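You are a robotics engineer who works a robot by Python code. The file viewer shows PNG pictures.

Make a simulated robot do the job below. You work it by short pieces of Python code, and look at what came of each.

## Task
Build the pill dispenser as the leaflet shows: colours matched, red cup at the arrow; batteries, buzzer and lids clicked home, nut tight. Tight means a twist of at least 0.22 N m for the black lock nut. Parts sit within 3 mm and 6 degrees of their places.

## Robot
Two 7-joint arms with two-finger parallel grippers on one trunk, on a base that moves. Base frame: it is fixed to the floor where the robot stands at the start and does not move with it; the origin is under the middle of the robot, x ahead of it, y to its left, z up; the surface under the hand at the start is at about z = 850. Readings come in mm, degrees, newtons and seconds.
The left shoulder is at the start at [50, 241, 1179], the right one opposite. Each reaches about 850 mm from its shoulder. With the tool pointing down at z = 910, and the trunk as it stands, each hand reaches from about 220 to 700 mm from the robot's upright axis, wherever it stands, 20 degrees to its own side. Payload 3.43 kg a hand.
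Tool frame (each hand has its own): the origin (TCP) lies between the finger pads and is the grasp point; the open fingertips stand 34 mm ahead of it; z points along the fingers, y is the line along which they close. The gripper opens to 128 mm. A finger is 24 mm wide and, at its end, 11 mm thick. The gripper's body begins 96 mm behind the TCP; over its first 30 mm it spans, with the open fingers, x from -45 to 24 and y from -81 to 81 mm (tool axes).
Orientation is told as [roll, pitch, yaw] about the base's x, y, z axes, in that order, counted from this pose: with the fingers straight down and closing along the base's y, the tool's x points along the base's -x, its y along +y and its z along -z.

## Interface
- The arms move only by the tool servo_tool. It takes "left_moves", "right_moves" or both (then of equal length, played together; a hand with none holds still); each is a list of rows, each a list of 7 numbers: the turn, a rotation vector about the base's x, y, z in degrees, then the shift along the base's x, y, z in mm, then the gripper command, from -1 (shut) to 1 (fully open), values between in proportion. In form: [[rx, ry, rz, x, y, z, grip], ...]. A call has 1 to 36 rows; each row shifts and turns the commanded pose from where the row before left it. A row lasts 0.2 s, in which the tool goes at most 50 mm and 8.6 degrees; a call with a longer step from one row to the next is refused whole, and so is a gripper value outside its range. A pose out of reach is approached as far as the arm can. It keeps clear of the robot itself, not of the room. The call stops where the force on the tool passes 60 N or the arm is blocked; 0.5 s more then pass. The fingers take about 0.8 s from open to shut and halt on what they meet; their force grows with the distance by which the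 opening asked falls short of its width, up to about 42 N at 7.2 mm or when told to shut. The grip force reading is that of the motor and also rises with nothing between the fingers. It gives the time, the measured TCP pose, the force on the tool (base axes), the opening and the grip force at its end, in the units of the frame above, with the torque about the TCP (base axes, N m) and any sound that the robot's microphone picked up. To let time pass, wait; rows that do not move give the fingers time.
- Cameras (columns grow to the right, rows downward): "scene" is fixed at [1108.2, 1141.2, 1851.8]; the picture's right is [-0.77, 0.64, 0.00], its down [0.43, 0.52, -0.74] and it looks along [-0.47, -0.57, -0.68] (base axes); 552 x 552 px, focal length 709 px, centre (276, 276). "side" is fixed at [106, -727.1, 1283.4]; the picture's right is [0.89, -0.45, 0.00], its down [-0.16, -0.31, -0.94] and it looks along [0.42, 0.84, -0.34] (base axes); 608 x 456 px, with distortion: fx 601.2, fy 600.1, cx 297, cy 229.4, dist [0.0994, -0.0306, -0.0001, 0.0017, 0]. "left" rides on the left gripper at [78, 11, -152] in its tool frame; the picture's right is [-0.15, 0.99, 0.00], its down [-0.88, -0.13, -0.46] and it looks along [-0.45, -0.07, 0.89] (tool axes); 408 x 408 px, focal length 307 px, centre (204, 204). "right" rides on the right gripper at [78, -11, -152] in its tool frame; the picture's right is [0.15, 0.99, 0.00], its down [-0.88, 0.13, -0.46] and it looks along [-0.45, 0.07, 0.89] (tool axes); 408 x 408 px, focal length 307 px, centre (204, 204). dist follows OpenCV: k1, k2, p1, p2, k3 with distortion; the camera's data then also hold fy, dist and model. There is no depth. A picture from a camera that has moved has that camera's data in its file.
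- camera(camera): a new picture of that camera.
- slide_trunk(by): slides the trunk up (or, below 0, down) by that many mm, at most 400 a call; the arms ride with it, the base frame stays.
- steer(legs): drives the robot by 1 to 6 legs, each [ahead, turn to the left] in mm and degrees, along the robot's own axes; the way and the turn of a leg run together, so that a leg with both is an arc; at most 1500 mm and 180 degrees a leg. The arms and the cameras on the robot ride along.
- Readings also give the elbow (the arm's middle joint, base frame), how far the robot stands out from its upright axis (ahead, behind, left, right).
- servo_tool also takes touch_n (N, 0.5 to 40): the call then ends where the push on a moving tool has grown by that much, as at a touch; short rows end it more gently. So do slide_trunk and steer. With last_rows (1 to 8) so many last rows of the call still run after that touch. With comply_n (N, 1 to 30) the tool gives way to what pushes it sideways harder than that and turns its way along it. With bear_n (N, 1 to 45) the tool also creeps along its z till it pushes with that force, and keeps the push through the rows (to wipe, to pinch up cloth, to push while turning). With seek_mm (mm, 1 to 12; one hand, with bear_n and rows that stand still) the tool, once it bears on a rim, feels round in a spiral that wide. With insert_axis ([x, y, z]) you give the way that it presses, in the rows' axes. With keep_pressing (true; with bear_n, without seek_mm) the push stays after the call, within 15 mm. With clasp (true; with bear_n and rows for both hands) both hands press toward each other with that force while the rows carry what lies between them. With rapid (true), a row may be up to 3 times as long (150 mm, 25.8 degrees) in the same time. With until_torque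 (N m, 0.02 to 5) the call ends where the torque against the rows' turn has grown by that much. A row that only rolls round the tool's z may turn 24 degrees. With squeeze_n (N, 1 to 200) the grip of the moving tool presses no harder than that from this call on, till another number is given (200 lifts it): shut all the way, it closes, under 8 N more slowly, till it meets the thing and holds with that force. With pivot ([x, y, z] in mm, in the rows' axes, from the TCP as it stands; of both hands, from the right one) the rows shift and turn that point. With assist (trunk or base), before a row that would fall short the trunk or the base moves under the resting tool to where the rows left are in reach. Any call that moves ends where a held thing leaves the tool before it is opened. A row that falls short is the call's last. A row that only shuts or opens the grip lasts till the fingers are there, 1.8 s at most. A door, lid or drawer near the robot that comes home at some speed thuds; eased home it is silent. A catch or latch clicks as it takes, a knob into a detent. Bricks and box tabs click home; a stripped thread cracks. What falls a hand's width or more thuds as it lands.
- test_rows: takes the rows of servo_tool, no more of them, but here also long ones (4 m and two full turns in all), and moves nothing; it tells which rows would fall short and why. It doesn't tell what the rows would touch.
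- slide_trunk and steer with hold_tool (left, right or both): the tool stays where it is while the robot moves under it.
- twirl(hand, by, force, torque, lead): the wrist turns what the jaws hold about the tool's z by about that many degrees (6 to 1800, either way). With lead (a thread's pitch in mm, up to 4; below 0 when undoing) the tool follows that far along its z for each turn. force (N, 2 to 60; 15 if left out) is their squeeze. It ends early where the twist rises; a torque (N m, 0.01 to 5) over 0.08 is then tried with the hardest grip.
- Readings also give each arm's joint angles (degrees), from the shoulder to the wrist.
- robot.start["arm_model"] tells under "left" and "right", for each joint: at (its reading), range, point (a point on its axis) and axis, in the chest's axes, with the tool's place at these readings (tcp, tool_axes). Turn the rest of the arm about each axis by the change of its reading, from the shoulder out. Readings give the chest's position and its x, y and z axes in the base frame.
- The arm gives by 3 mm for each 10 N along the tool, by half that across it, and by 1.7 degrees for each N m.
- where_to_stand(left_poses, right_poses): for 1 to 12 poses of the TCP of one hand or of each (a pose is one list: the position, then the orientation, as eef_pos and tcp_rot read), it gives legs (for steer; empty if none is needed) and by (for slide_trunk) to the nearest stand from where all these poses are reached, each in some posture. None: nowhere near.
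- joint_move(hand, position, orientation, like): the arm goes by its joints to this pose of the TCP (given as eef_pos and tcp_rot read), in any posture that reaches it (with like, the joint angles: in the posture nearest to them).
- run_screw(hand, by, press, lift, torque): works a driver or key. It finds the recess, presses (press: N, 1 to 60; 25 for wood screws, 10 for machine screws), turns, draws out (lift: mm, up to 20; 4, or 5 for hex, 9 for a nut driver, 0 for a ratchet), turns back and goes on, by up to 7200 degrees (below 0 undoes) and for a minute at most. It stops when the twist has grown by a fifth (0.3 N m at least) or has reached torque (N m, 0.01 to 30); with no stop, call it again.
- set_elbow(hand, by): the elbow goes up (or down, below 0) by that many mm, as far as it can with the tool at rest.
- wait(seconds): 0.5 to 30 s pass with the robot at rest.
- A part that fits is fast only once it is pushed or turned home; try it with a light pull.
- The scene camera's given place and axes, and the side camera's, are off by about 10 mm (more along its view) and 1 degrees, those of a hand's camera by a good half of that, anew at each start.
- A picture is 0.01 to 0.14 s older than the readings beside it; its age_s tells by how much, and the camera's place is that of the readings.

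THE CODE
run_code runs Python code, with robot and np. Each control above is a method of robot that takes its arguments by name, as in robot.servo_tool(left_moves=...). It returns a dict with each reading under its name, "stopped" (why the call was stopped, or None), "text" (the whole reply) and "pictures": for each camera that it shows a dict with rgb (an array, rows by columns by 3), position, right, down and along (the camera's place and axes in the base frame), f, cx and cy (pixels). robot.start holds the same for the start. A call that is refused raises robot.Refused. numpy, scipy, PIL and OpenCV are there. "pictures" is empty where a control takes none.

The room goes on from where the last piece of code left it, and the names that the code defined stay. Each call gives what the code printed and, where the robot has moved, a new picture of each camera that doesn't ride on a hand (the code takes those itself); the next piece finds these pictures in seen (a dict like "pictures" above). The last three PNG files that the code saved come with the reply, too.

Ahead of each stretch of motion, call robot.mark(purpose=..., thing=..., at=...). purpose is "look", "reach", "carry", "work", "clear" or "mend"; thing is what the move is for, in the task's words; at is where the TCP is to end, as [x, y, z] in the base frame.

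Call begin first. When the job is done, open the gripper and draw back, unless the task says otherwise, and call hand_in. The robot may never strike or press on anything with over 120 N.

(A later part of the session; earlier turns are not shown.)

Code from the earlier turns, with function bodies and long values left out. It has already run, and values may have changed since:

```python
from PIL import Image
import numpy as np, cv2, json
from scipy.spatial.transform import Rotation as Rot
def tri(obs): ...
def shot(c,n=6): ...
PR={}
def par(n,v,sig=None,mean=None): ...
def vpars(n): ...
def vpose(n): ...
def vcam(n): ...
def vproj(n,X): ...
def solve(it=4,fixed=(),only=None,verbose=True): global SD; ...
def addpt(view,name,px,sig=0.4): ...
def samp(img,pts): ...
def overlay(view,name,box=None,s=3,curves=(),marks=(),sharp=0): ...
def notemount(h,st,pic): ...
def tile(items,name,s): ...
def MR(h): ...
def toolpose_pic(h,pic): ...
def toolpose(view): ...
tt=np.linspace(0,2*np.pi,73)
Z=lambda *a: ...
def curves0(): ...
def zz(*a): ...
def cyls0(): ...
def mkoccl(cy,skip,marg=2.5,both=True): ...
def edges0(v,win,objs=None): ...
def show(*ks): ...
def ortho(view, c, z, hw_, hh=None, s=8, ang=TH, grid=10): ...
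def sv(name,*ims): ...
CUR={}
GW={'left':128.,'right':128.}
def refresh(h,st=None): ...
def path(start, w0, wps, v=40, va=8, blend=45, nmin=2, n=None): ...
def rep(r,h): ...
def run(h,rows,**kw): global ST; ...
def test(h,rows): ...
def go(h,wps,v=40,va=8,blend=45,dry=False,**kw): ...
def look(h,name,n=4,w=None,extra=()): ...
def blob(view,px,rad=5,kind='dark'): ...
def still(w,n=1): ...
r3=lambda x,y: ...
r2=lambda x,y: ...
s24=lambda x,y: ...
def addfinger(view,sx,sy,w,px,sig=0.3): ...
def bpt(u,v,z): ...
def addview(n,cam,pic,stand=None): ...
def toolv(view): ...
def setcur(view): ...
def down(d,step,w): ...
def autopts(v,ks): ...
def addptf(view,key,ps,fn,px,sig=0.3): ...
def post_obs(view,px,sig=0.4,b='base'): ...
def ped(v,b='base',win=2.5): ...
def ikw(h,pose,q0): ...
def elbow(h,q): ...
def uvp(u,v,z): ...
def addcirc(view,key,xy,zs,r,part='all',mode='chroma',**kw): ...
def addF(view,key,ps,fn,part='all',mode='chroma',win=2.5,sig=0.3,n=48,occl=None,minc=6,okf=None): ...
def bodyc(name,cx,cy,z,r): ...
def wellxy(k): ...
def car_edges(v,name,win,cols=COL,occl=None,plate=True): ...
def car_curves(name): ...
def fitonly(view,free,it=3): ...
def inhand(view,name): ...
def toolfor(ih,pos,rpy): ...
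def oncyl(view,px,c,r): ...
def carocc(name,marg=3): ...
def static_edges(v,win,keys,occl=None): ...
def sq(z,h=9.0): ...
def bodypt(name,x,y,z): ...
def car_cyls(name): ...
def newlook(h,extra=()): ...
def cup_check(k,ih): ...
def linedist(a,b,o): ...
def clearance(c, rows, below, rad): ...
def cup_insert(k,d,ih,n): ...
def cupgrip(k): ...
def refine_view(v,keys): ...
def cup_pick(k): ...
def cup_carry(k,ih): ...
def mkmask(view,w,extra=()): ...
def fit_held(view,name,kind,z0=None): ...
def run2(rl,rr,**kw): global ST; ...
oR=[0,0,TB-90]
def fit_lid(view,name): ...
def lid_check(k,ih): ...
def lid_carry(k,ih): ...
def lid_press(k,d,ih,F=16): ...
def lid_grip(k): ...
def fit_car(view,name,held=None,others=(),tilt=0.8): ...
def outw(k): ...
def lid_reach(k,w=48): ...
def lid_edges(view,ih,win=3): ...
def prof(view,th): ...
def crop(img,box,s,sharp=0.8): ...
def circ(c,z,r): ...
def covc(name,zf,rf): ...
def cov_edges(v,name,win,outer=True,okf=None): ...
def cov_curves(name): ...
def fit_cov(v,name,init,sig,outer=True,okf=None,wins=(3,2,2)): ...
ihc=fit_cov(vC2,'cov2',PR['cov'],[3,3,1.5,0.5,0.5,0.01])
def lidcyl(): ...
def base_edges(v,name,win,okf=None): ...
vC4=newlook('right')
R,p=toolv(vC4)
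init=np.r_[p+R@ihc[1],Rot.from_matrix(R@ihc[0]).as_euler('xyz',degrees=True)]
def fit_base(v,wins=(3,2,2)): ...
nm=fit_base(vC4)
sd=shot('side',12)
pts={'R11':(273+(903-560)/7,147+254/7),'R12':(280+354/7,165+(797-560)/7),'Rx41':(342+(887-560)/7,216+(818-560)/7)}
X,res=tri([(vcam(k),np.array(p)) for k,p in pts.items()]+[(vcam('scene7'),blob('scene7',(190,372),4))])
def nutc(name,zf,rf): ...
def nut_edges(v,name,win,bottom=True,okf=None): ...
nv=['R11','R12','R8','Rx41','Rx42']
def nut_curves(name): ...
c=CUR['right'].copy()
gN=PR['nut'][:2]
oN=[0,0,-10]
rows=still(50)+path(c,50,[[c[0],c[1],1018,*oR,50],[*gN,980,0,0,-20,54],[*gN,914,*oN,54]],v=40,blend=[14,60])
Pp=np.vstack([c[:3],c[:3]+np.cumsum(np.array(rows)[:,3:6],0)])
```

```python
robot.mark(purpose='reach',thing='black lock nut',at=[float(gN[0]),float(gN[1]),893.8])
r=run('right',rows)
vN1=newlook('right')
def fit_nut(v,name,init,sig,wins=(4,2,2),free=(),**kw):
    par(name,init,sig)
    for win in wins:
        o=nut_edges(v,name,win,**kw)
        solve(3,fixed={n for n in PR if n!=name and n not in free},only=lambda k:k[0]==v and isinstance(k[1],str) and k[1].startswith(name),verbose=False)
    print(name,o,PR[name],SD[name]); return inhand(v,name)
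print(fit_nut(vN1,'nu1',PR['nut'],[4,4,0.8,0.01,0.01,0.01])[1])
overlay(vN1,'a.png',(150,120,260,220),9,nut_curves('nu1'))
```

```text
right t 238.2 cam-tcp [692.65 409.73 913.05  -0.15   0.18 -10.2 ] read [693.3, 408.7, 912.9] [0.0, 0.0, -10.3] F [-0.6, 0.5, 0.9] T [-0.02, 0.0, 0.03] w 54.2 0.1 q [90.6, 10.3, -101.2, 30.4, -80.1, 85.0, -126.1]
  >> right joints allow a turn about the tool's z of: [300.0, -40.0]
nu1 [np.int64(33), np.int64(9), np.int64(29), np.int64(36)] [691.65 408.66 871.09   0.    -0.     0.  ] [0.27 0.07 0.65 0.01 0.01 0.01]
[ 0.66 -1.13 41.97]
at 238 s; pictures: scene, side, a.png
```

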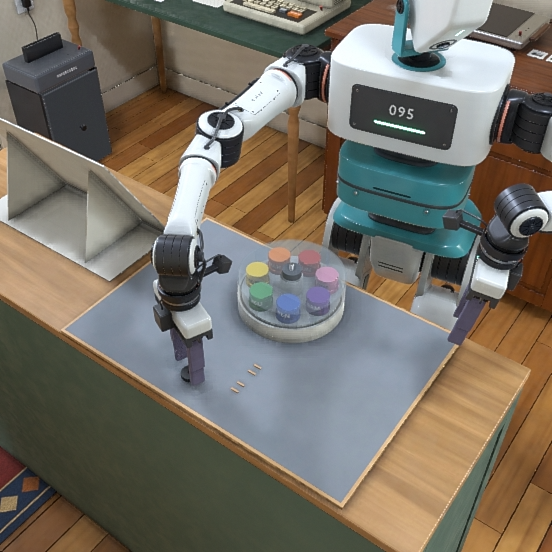

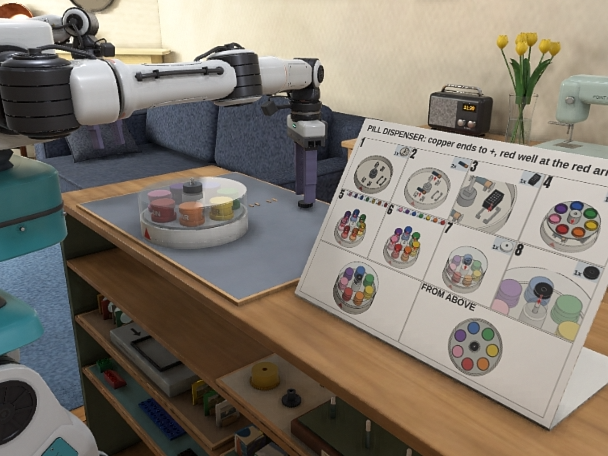

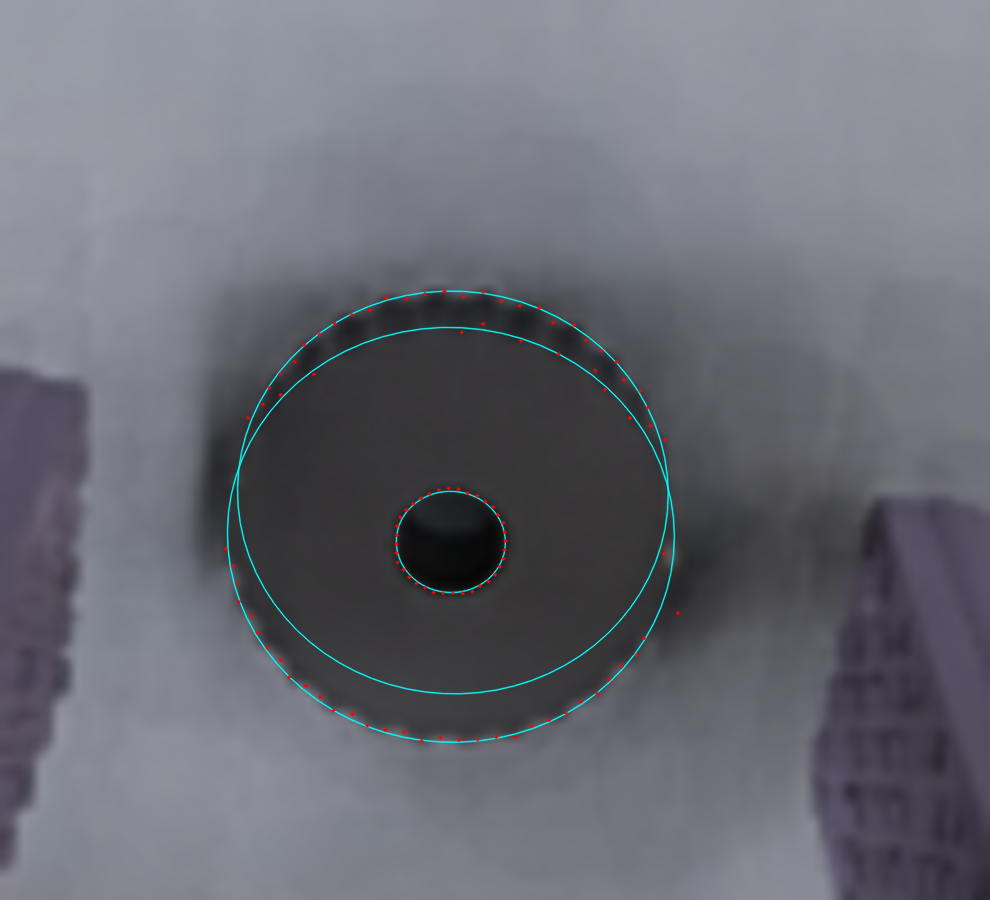

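```python
g=np.r_[PR['nu1'][:2]+[0.15,0],893.6]
rows=path(CUR['right'],GW['right'],[[*g,0,0,-10.2,44]],v=12)+still(0)
r=run('right',rows,squeeze_n=25)
vN2=newlook('right')
ihn=fit_nut(vN2,'nu2',PR['nu1'],[4,4,1.0,0.01,0.01,0.01]); print(ihn)
overlay(vN2,'a.png',(150,130,260,230),9,nut_curves('nu2'))
```

```text
right t 239.8 cam-tcp [691.26 406.98 893.96   0.24  -0.21 -10.12] read [692.8, 407.5, 893.7] [0.3, -0.3, -10.2] F [0.5, 0.5, -0.4] T [0.01, -0.03, 0.0] w 32.2 21.9 q [88.4, 11.3, -101.6, 32.2, -80.8, 81.9, -125.2]
  >> right joints allow a turn about the tool's z of: [300.0, -40.0]
nu2 [np.int64(21), np.int64(9), np.int64(22), np.int64(31)] [691.56 406.97 871.82   0.    -0.     0.  ] [0.36 0.08 0.74 0.01 0.01 0.01]
(array([[-0.98,  0.18, -0.  ],
       [ 0.18,  0.98,  0.  ],
       [ 0.  ,  0.  , -1.  ]]), array([-0.21, -0.05, 22.15]))
at 240 s; pictures: scene, side, a.png
```

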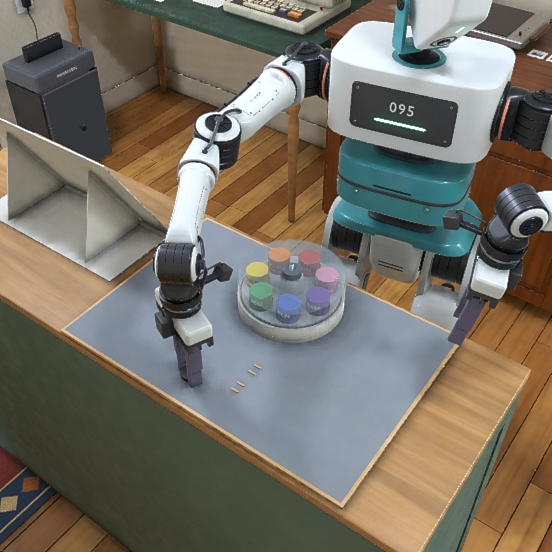

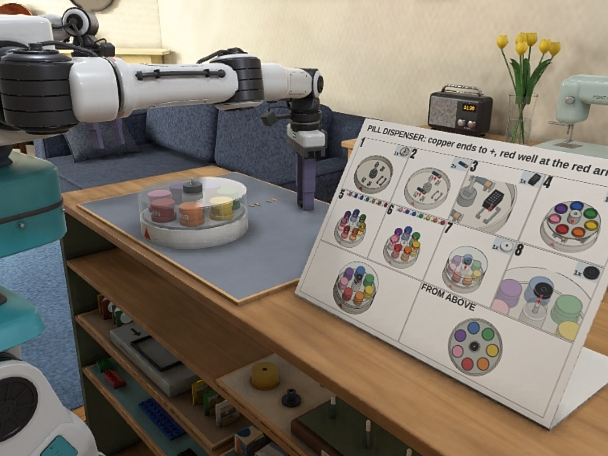

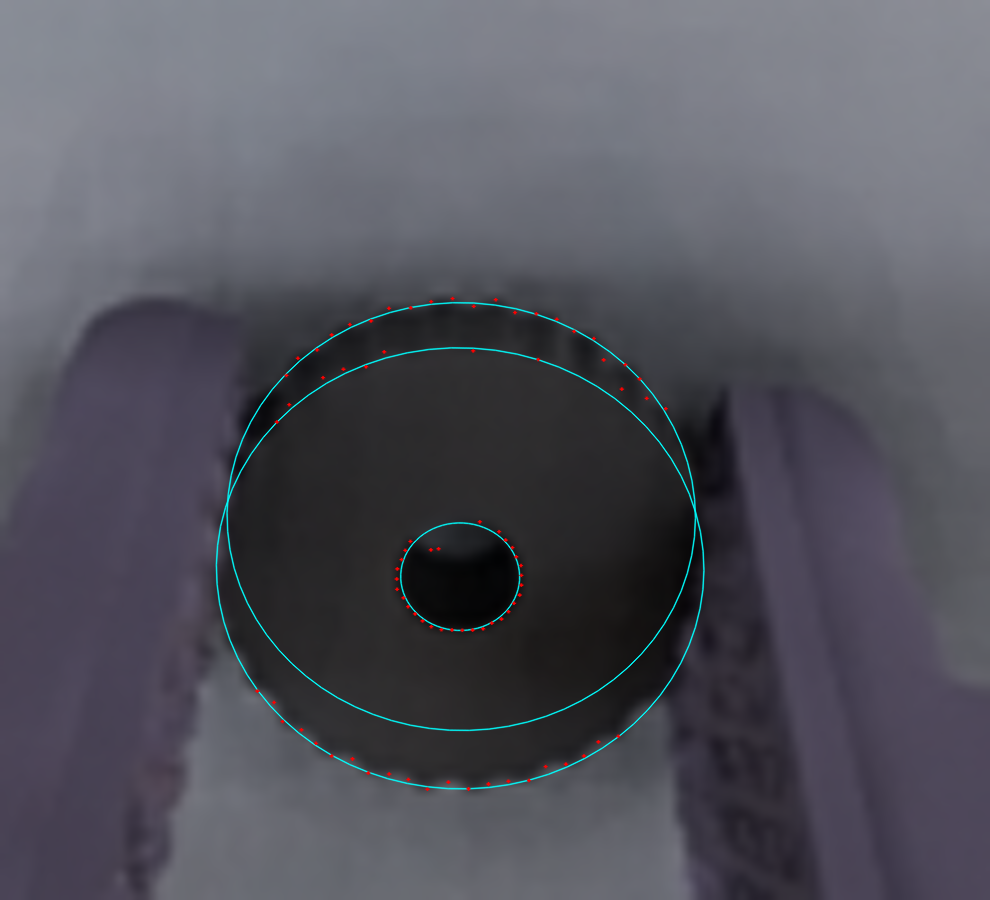

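```python
c=CUR['right'].copy(); tb=np.array([430.8,386.7]); yN=70
rows=path(c,0,[[c[0],c[1],985,0,0,c[5],0],[*tb,1026,0,0,yN-3,0],[*tb,1006,0,0,yN,0]],v=36,blend=[55,14])
Pp=np.vstack([c[:3],c[:3]+np.cumsum(np.array(rows)[:,3:6],0)])
print(np.c_[np.linalg.norm(Pp[:,:2]-tb,axis=1),Pp[:,2]-34].round(0).tolist(),np.round(np.array(rows)[:,2],1))
print(test('right',rows))
print(test('right',rows+[[0,0,0,0,0,-15,-1]]+[[0,0,-20,0,0,0,-1]]*16))
```

```text
[[261.0, 860.0], [261.0, 873.0], [261.0, 902.0], [252.0, 936.0], [226.0, 955.0], [199.0, 961.0], [172.0, 965.0], [145.0, 969.0], [118.0, 973.0], [91.0, 978.0], [64.0, 982.0], [37.0, 986.0], [10.0, 990.0], [0.0, 980.0], [0.0, 972.0]] [-0.  -0.   2.7  7.7  8.   8.   8.   8.   8.   8.   8.   8.   4.7  1.2]
every row is in reach
every row is in reach
at 240 s; pictures: scene, side
```

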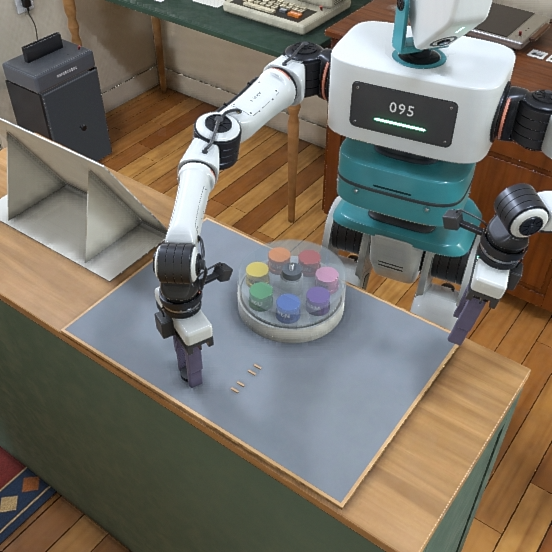

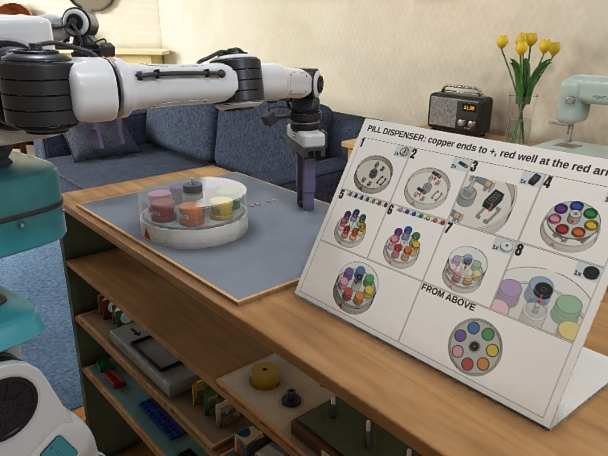

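```python
robot.mark(purpose='carry',thing='black lock nut',at=[430.8,386.7,998.0])
r=run('right',rows)
vN3=newlook('right')
R,p=toolv(vN3); initn=np.r_[p+R@ihn[1],Rot.from_matrix(R@ihn[0]).as_euler('xyz',degrees=True)]; par('nu3',initn)
par('cov5',[430.8,386.7,952,0,0,0])
overlay(vN3,'a.png',None,3,cov_curves('cov5')+nut_curves('nu3'))
overlay(vN3,'b.png',(150,125,260,235),9,sharp=0.5)
```

```text
right t 242.9 cam-tcp [ 430.73  387.82 1005.83   -0.3    -0.19   70.06] read [431.4, 385.8, 1005.3] [-0.2, -0.2, 70.1] F [0.0, -0.7, -0.2] T [0.0, -0.03, -0.01] w 32.2 21.8 q [103.2, 33.8, -93.8, 111.4, -78.8, 89.3, -148.7]
  >> right joints allow a turn about the tool's z of: [350.0, -20.0]
at 243 s; pictures: scene, side, a.png, b.png
```

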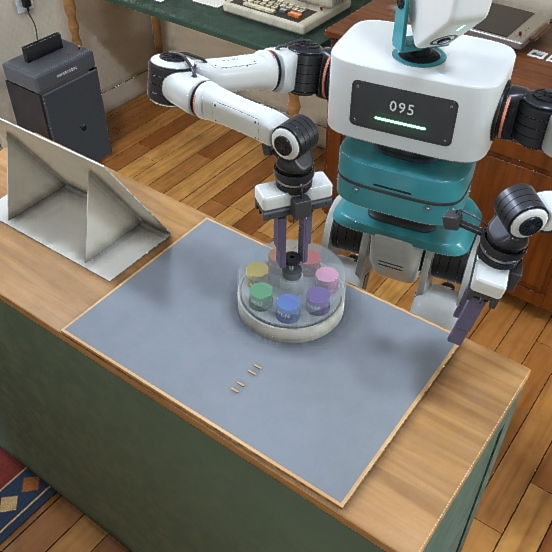

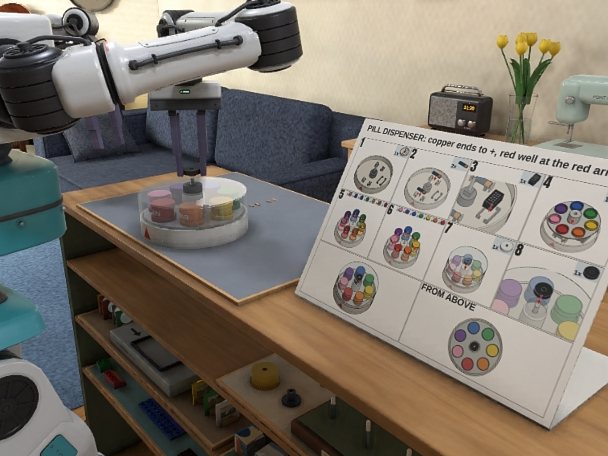

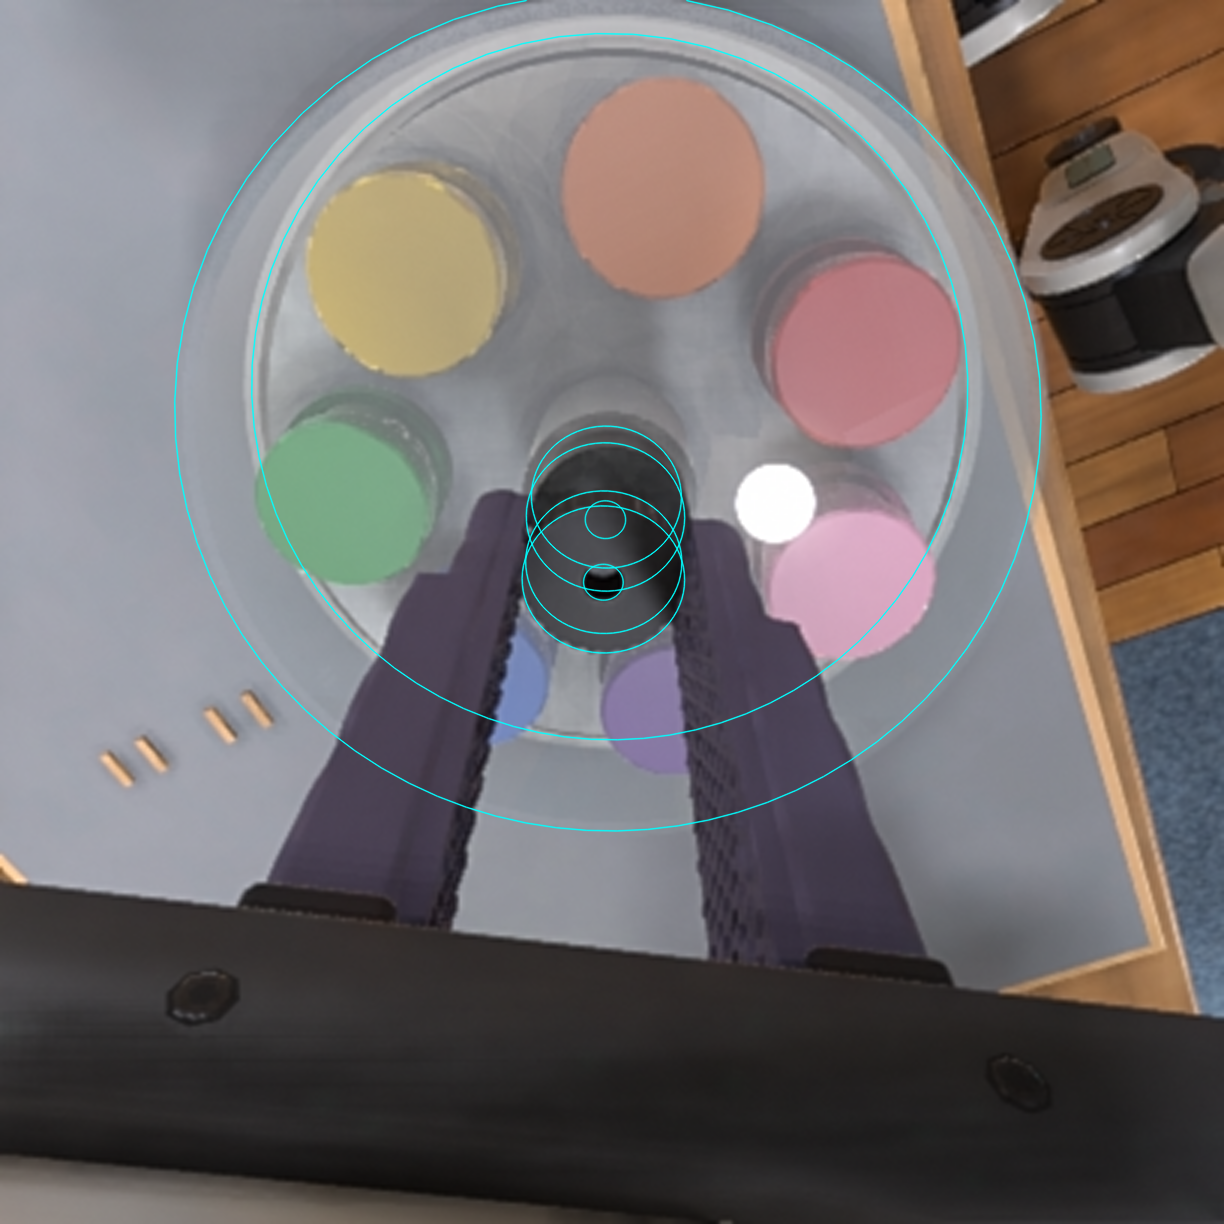

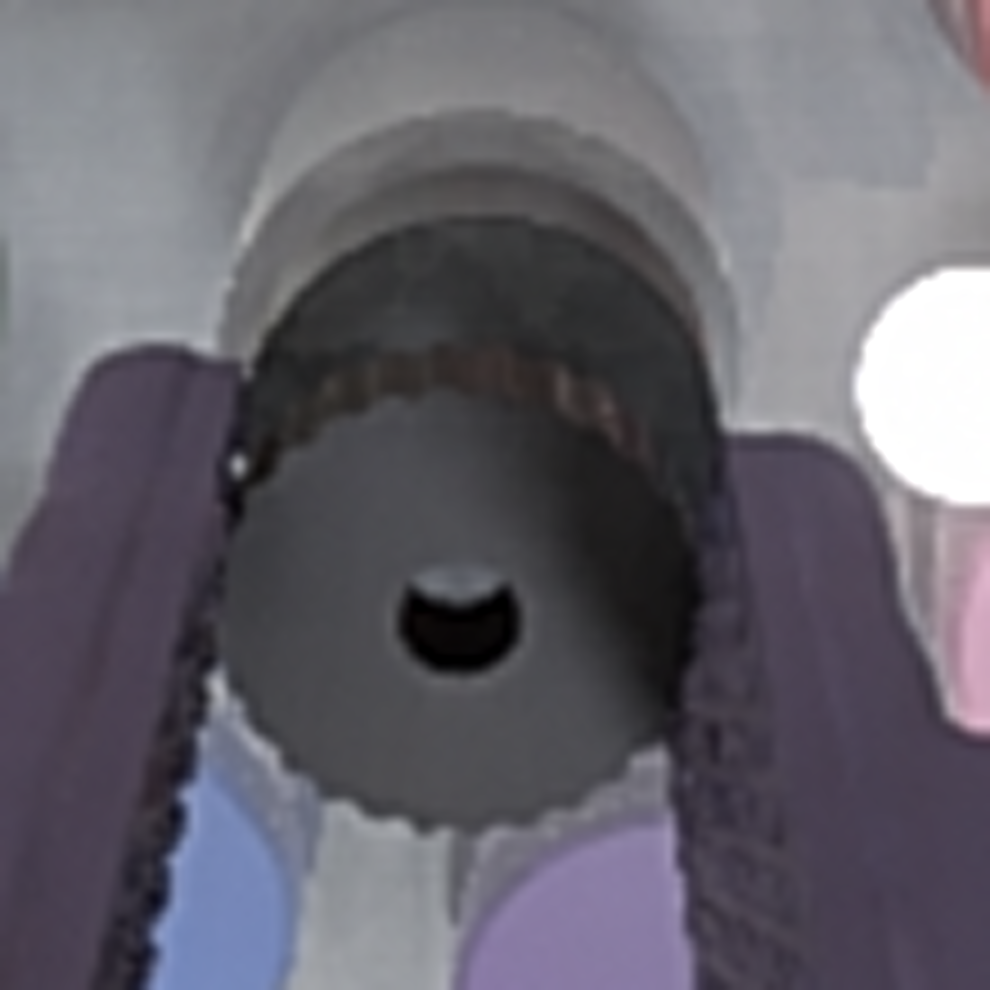

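```python
ihn3=fit_nut(vN3,'nu3',initn,[1,1,0.7,0.2,0.2,0.01],wins=(2,2),bottom=False); print(ihn3[1])
v=vC5=vN3; name='cov5'; par(name,[430.8,386.7,952,0,0,0],[3,3,1.5,0.1,0.1,0.01])
for win in (3,2,2):
    ps=[name,'cv']; o=[]
    o.append(addF(v,name+'bt',ps,covc(name,lambda c:0,lambda c:c[0]),'near','dark',win=min(win,2),n=72,minc=8,okf=lambda px,X:px[:,1]<px[:,1].min()+12))
    o.append(addF(v,name+'bb',ps,covc(name,lambda c:-c[1],lambda c:c[0]),'near','dark',win=min(win,2),n=72,minc=8,okf=lambda px,X:px[:,1]<px[:,1].min()+8))
    o.append(addF(v,name+'ot',ps,covc(name,lambda c:-c[1],lambda c:c[3]),'all','bright',win=win,n=144,minc=2,sig=0.4))
    solve(3,fixed={n for n in PR if n!=name},only=lambda k:k[0]==v and isinstance(k[1],str) and k[1].startswith(name),verbose=False)
print(o,PR[name],SD[name])
nm='bs_'+v; par(nm,[*PR['base'],895,0,0,0],[3,3,1.5,0.15,0.15,0.01])
for win in (3,2,2):
    o=addF(v,nm+'i',[nm,'bs'],lambda th:bodyc(nm,0,0,0,PR['bs'][1])(th),'all','dark',win=min(win,2),n=144,minc=6,occl=mkoccl(lidcyl(),[],1.5,False))
    solve(3,fixed={n for n in PR if n!=nm},only=lambda k:k[0]==v and isinstance(k[1],str) and k[1].startswith(nm),verbose=False)
print(o,PR[nm],SD[nm])
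print('nut bottom',bodypt('nu3',0,0,-11))
overlay(vN3,'a.png',None,3,cov_curves('cov5')[:4]+nut_curves('nu3')+[bodyc(nm,0,0,0,PR['bs'][1])(tt)])
sd=shot('side',16); Image.fromarray(crop(sd['rgb'],(172,158,214,200),22,0.6)).save('b.png')
```

```text
nu3 [np.int64(21), np.int64(11), np.int64(29)] [430.99 387.93 983.73  -0.53   0.12  80.18] [0.1  0.3  0.6  0.2  0.2  0.01]
[-0.11 -0.09 22.1 ]
[np.int64(23), np.int64(17), np.int64(101)] [429.7  387.59 952.67  -0.01   0.04   0.  ] [0.13 0.1  0.29 0.09 0.09 0.01]
67 [429.81 386.59 895.54   0.02  -0.01   0.  ] [0.17 0.15 0.46 0.15 0.15 0.01]
nut bottom [431.08 387.89 972.73]
at 243 s; pictures: a.png, b.png
```

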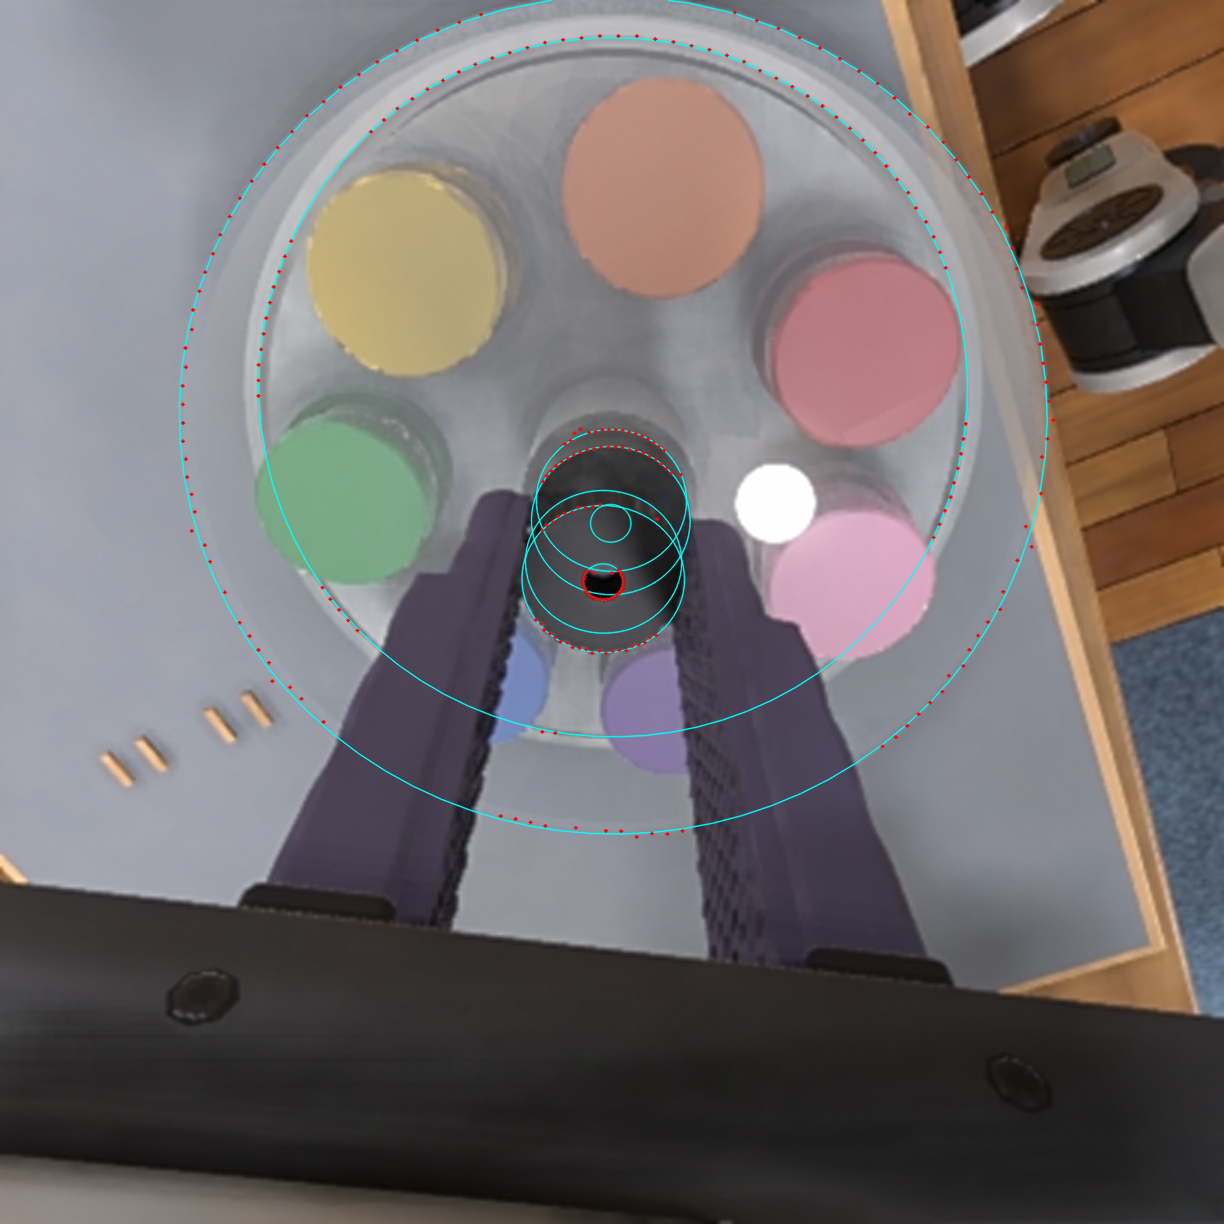

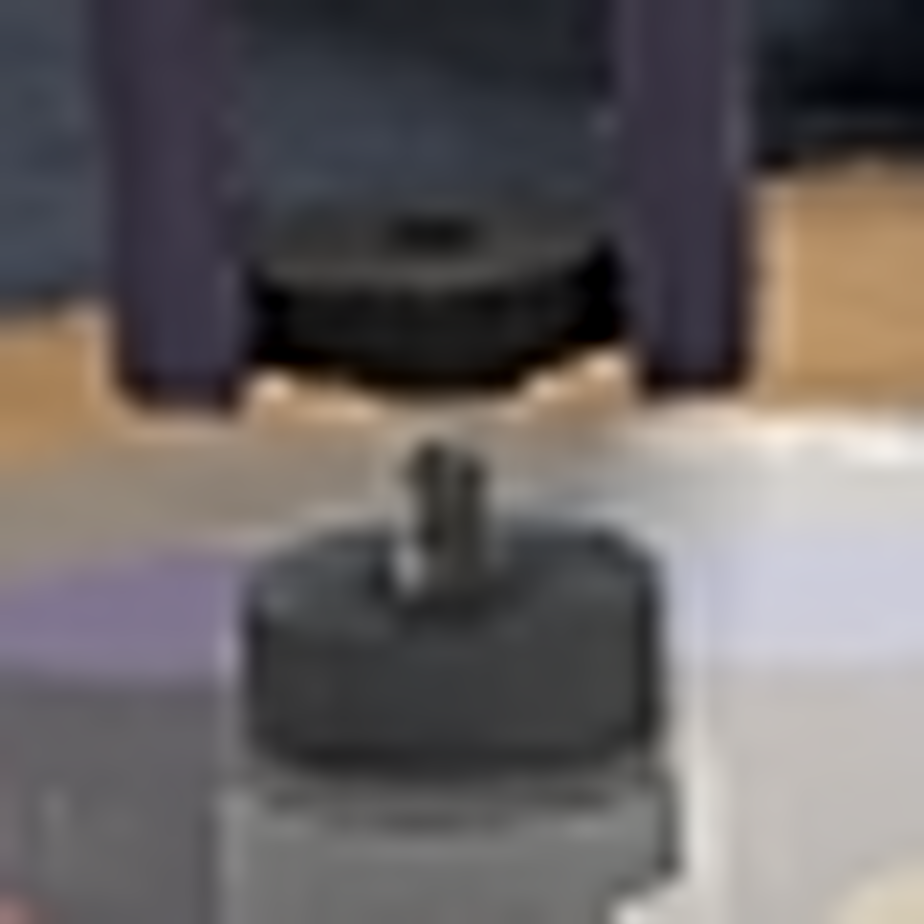

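```python
addview('side8','side',sd); addview('scene8','scene',shot('scene',16))
cur=cov_curves('cov5')[:3]+nut_curves('nu3')+[circ([429.8,387.0],966.2,3.5)]
overlay('side8','a.png',(172,158,214,200),22,cur,sharp=0.6)
q=vproj('scene8',PR['nu3'][None,:3])[0]
overlay('scene8','b.png',(q[0]-21,q[1]-14,q[0]+21,q[1]+28),22,cur,sharp=0.6)
for v in('side8','scene8'):
    q=vproj(v,PR['nu3'][None,:3])[0]; print(v,q,blob(v,q,3))
```

```text
side8 [191.68 169.25] [192.23 171.56]
scene8 [292.49 257.01] [292.09 256.9 ]
at 243 s; pictures: a.png, b.png
```

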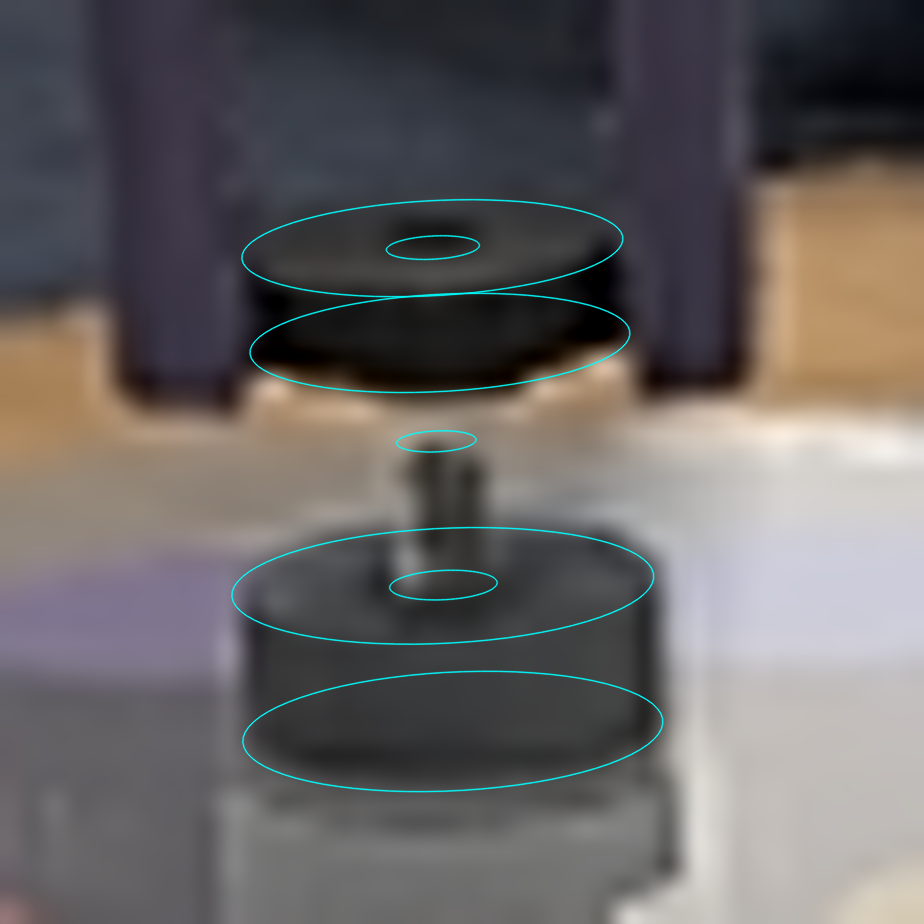

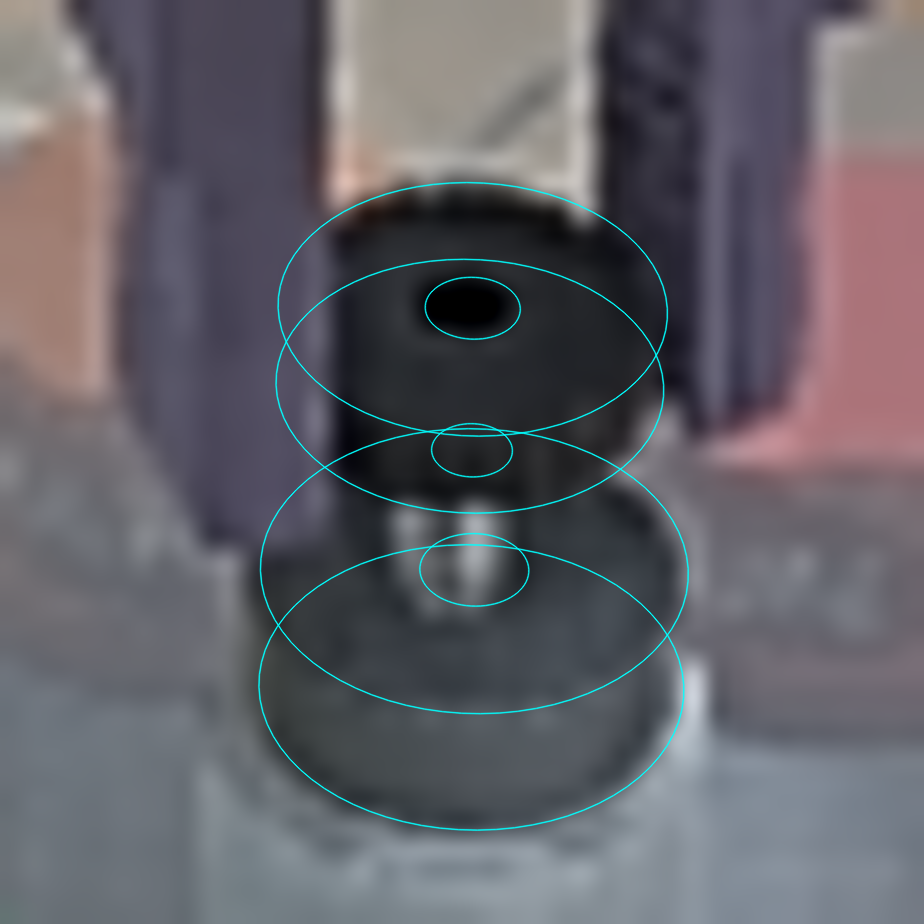

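```python
robot.mark(purpose='carry',thing='black lock nut',at=[429.8,386.8,996.0])
z_before=CUR['right'][2]
rows=[[0,0,0,-0.6,-0.6,-1.5,-1],[0,0,0,-0.4,-0.4,-2.0,-1]]+down(18,1.5,0)
r=run('right',rows,touch_n=4)
vN4=newlook('right')
def cov_static(v,name):
    par(name,[430,387.3,952.5,0,0,0],[3,3,1.5,0.1,0.1,0.01])
    for win in (3,2,2):
        ps=[name,'cv']; o=[]
        o.append(addF(v,name+'bt',ps,covc(name,lambda c:0,lambda c:c[0]),'near','dark',win=min(win,2),n=72,minc=8,okf=lambda px,X:px[:,1]<px[:,1].min()+8))
        o.append(addF(v,name+'bb',ps,covc(name,lambda c:-c[1],lambda c:c[0]),'near','dark',win=min(win,2),n=72,minc=8,okf=lambda px,X:px[:,1]<px[:,1].min()+8))
        o.append(addF(v,name+'ot',ps,covc(name,lambda c:-c[1],lambda c:c[3]),'all','bright',win=win,n=144,minc=2,sig=0.4))
        solve(3,fixed={n for n in PR if n!=name},only=lambda k:k[0]==v and isinstance(k[1],str) and k[1].startswith(name),verbose=False)
    print(name,o,PR[name])
def nut_state(v):
    cov_static(v,'cs_'+v); R,p=toolv(v); top=p+R@ihn[1]; print('nut top over boss top',top-PR['cs_'+v][:3])
    par('nh_'+v,np.r_[top,Rot.from_matrix(R@ihn[0]).as_euler('xyz',degrees=True)])
    overlay(v,'a.png',(150,125,260,235),9,nut_curves('nh_'+v)+cov_curves('cs_'+v)[:2],sharp=0.5)
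    sd=shot('side',10); Image.fromarray(crop(sd['rgb'],(172,158,214,200),18,0.6)).save('b.png')
nut_state(vN4)
```

```text
right t 245.5 cam-tcp [431.97 384.88 992.73  -0.12   0.13  70.06] read [430.5, 386.4, 991.7] [0.0, 0.1, 70.0] F [-2.7, -1.7, 0.8] T [-0.04, -0.01, 0.01] w 32.0 21.6 q [101.7, 33.8, -94.7, 111.7, -80.2, 88.2, -148.5]
  >> right joints allow a turn about the tool's z of: [340.0, -20.0] | stopped in row 10 (right hand): the force on the tool changed by as much as was asked; the commanded pose now lies on the row's line, as far along as the tool got
cs_Rx67 [np.int64(12), np.int64(14), np.int64(57)] [430.05 387.22 951.18  -0.     0.01  -0.  ]
nut top over boss top [ 2.07 -2.23 19.4 ]
at 245 s; pictures: scene, side, a.png, b.png
```

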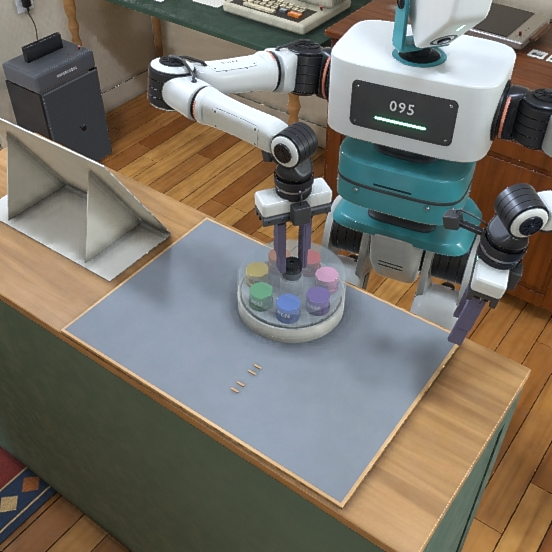

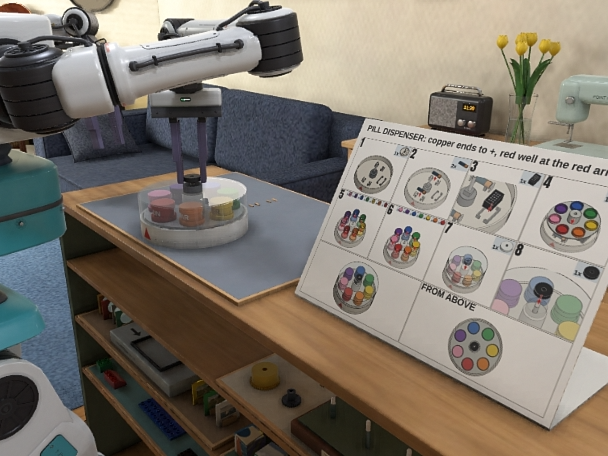

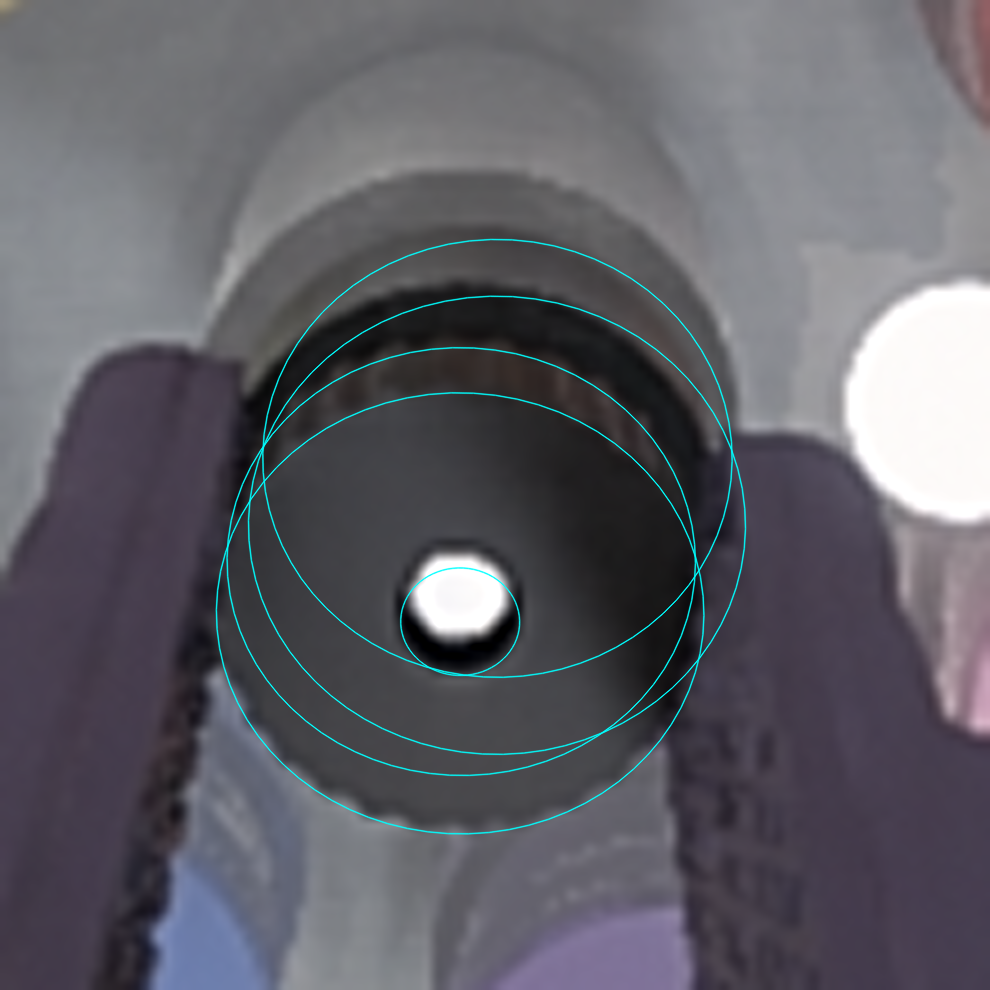

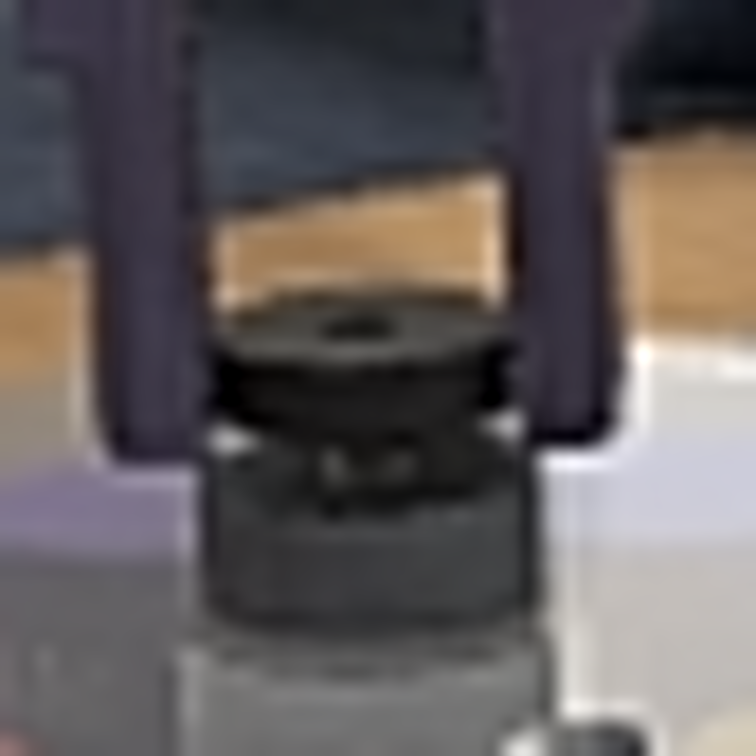

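```python
robot.mark(purpose='work',thing='black lock nut',at=[430.2,386.2,986.0])
rows=[[0,0,-5,-0.4,-0.25,0,-1]]+[[0,0,-11,0,0,0,-1]]*28+[[0,0,-5,0,0,0,-1]]
r=run('right',rows,bear_n=5,until_torque=0.12,squeeze_n=16)
print(r['text'][-700:])
vN5=newlook('right')
overlay(vN5,'a.png',None,3,sharp=0.4)
sd=shot('side',10); Image.fromarray(crop(sd['rgb'],(130,150,260,255),8,0.6)).save('b.png')
```

```text
right t 251.9 cam-tcp [431.24 385.67 990.75  -0.25  -0.05 112.08] read [431.4, 385.6, 991.1] [-0.2, -0.1, 112.0] F [-0.2, -1.3, 4.4] T [-0.09, 0.08, 0.03] w 32.4 17.8 q [111.8, 32.4, -106.5, 112.0, -74.6, 79.2, 167.7]
  >> right joints allow a turn about the tool's z of: [30.0, -340.0]
6.1, -82.8, 107.7, -79.9, 90.7, -31.8]
left_elbow: [42.6, 864.8, 1193.1]
right_eef_pos: [431.4, 385.6, 991.1]
right_tcp_rot: [-0.2, -0.1, 112.0]
right_wrist_force: [-0.2, -1.3, 4.4]
right_torque: [-0.09, 0.08, 0.03]
right_grip_width: 32.4
right_finger_force: 17.8
right_joint angles: [111.8, 32.4, -106.5, 112.0, -74.6, 79.2, 167.7]
right_elbow: [462.6, 88.7, 1278.0]
right joints allow a turn about the tool's z of: [30.0, -340.0]
trunk travel left (down, up): [-352.0, 49.0]
robot x, y, heading: [24.2, 323.9, 24.2]
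stands out: [505.0, 280.0, 552.0, 455.0]
chest position: [23.1, 322.9, 1179.4]
chest axes: [[0.9123, 0.4095, 0.0004], [-0.4095, 0.9123, 0.0], [-0.0003, -0.0002, 1.0]]
stops so far: 1
at 252 s; pictures: scene, side, a.png, b.png
```

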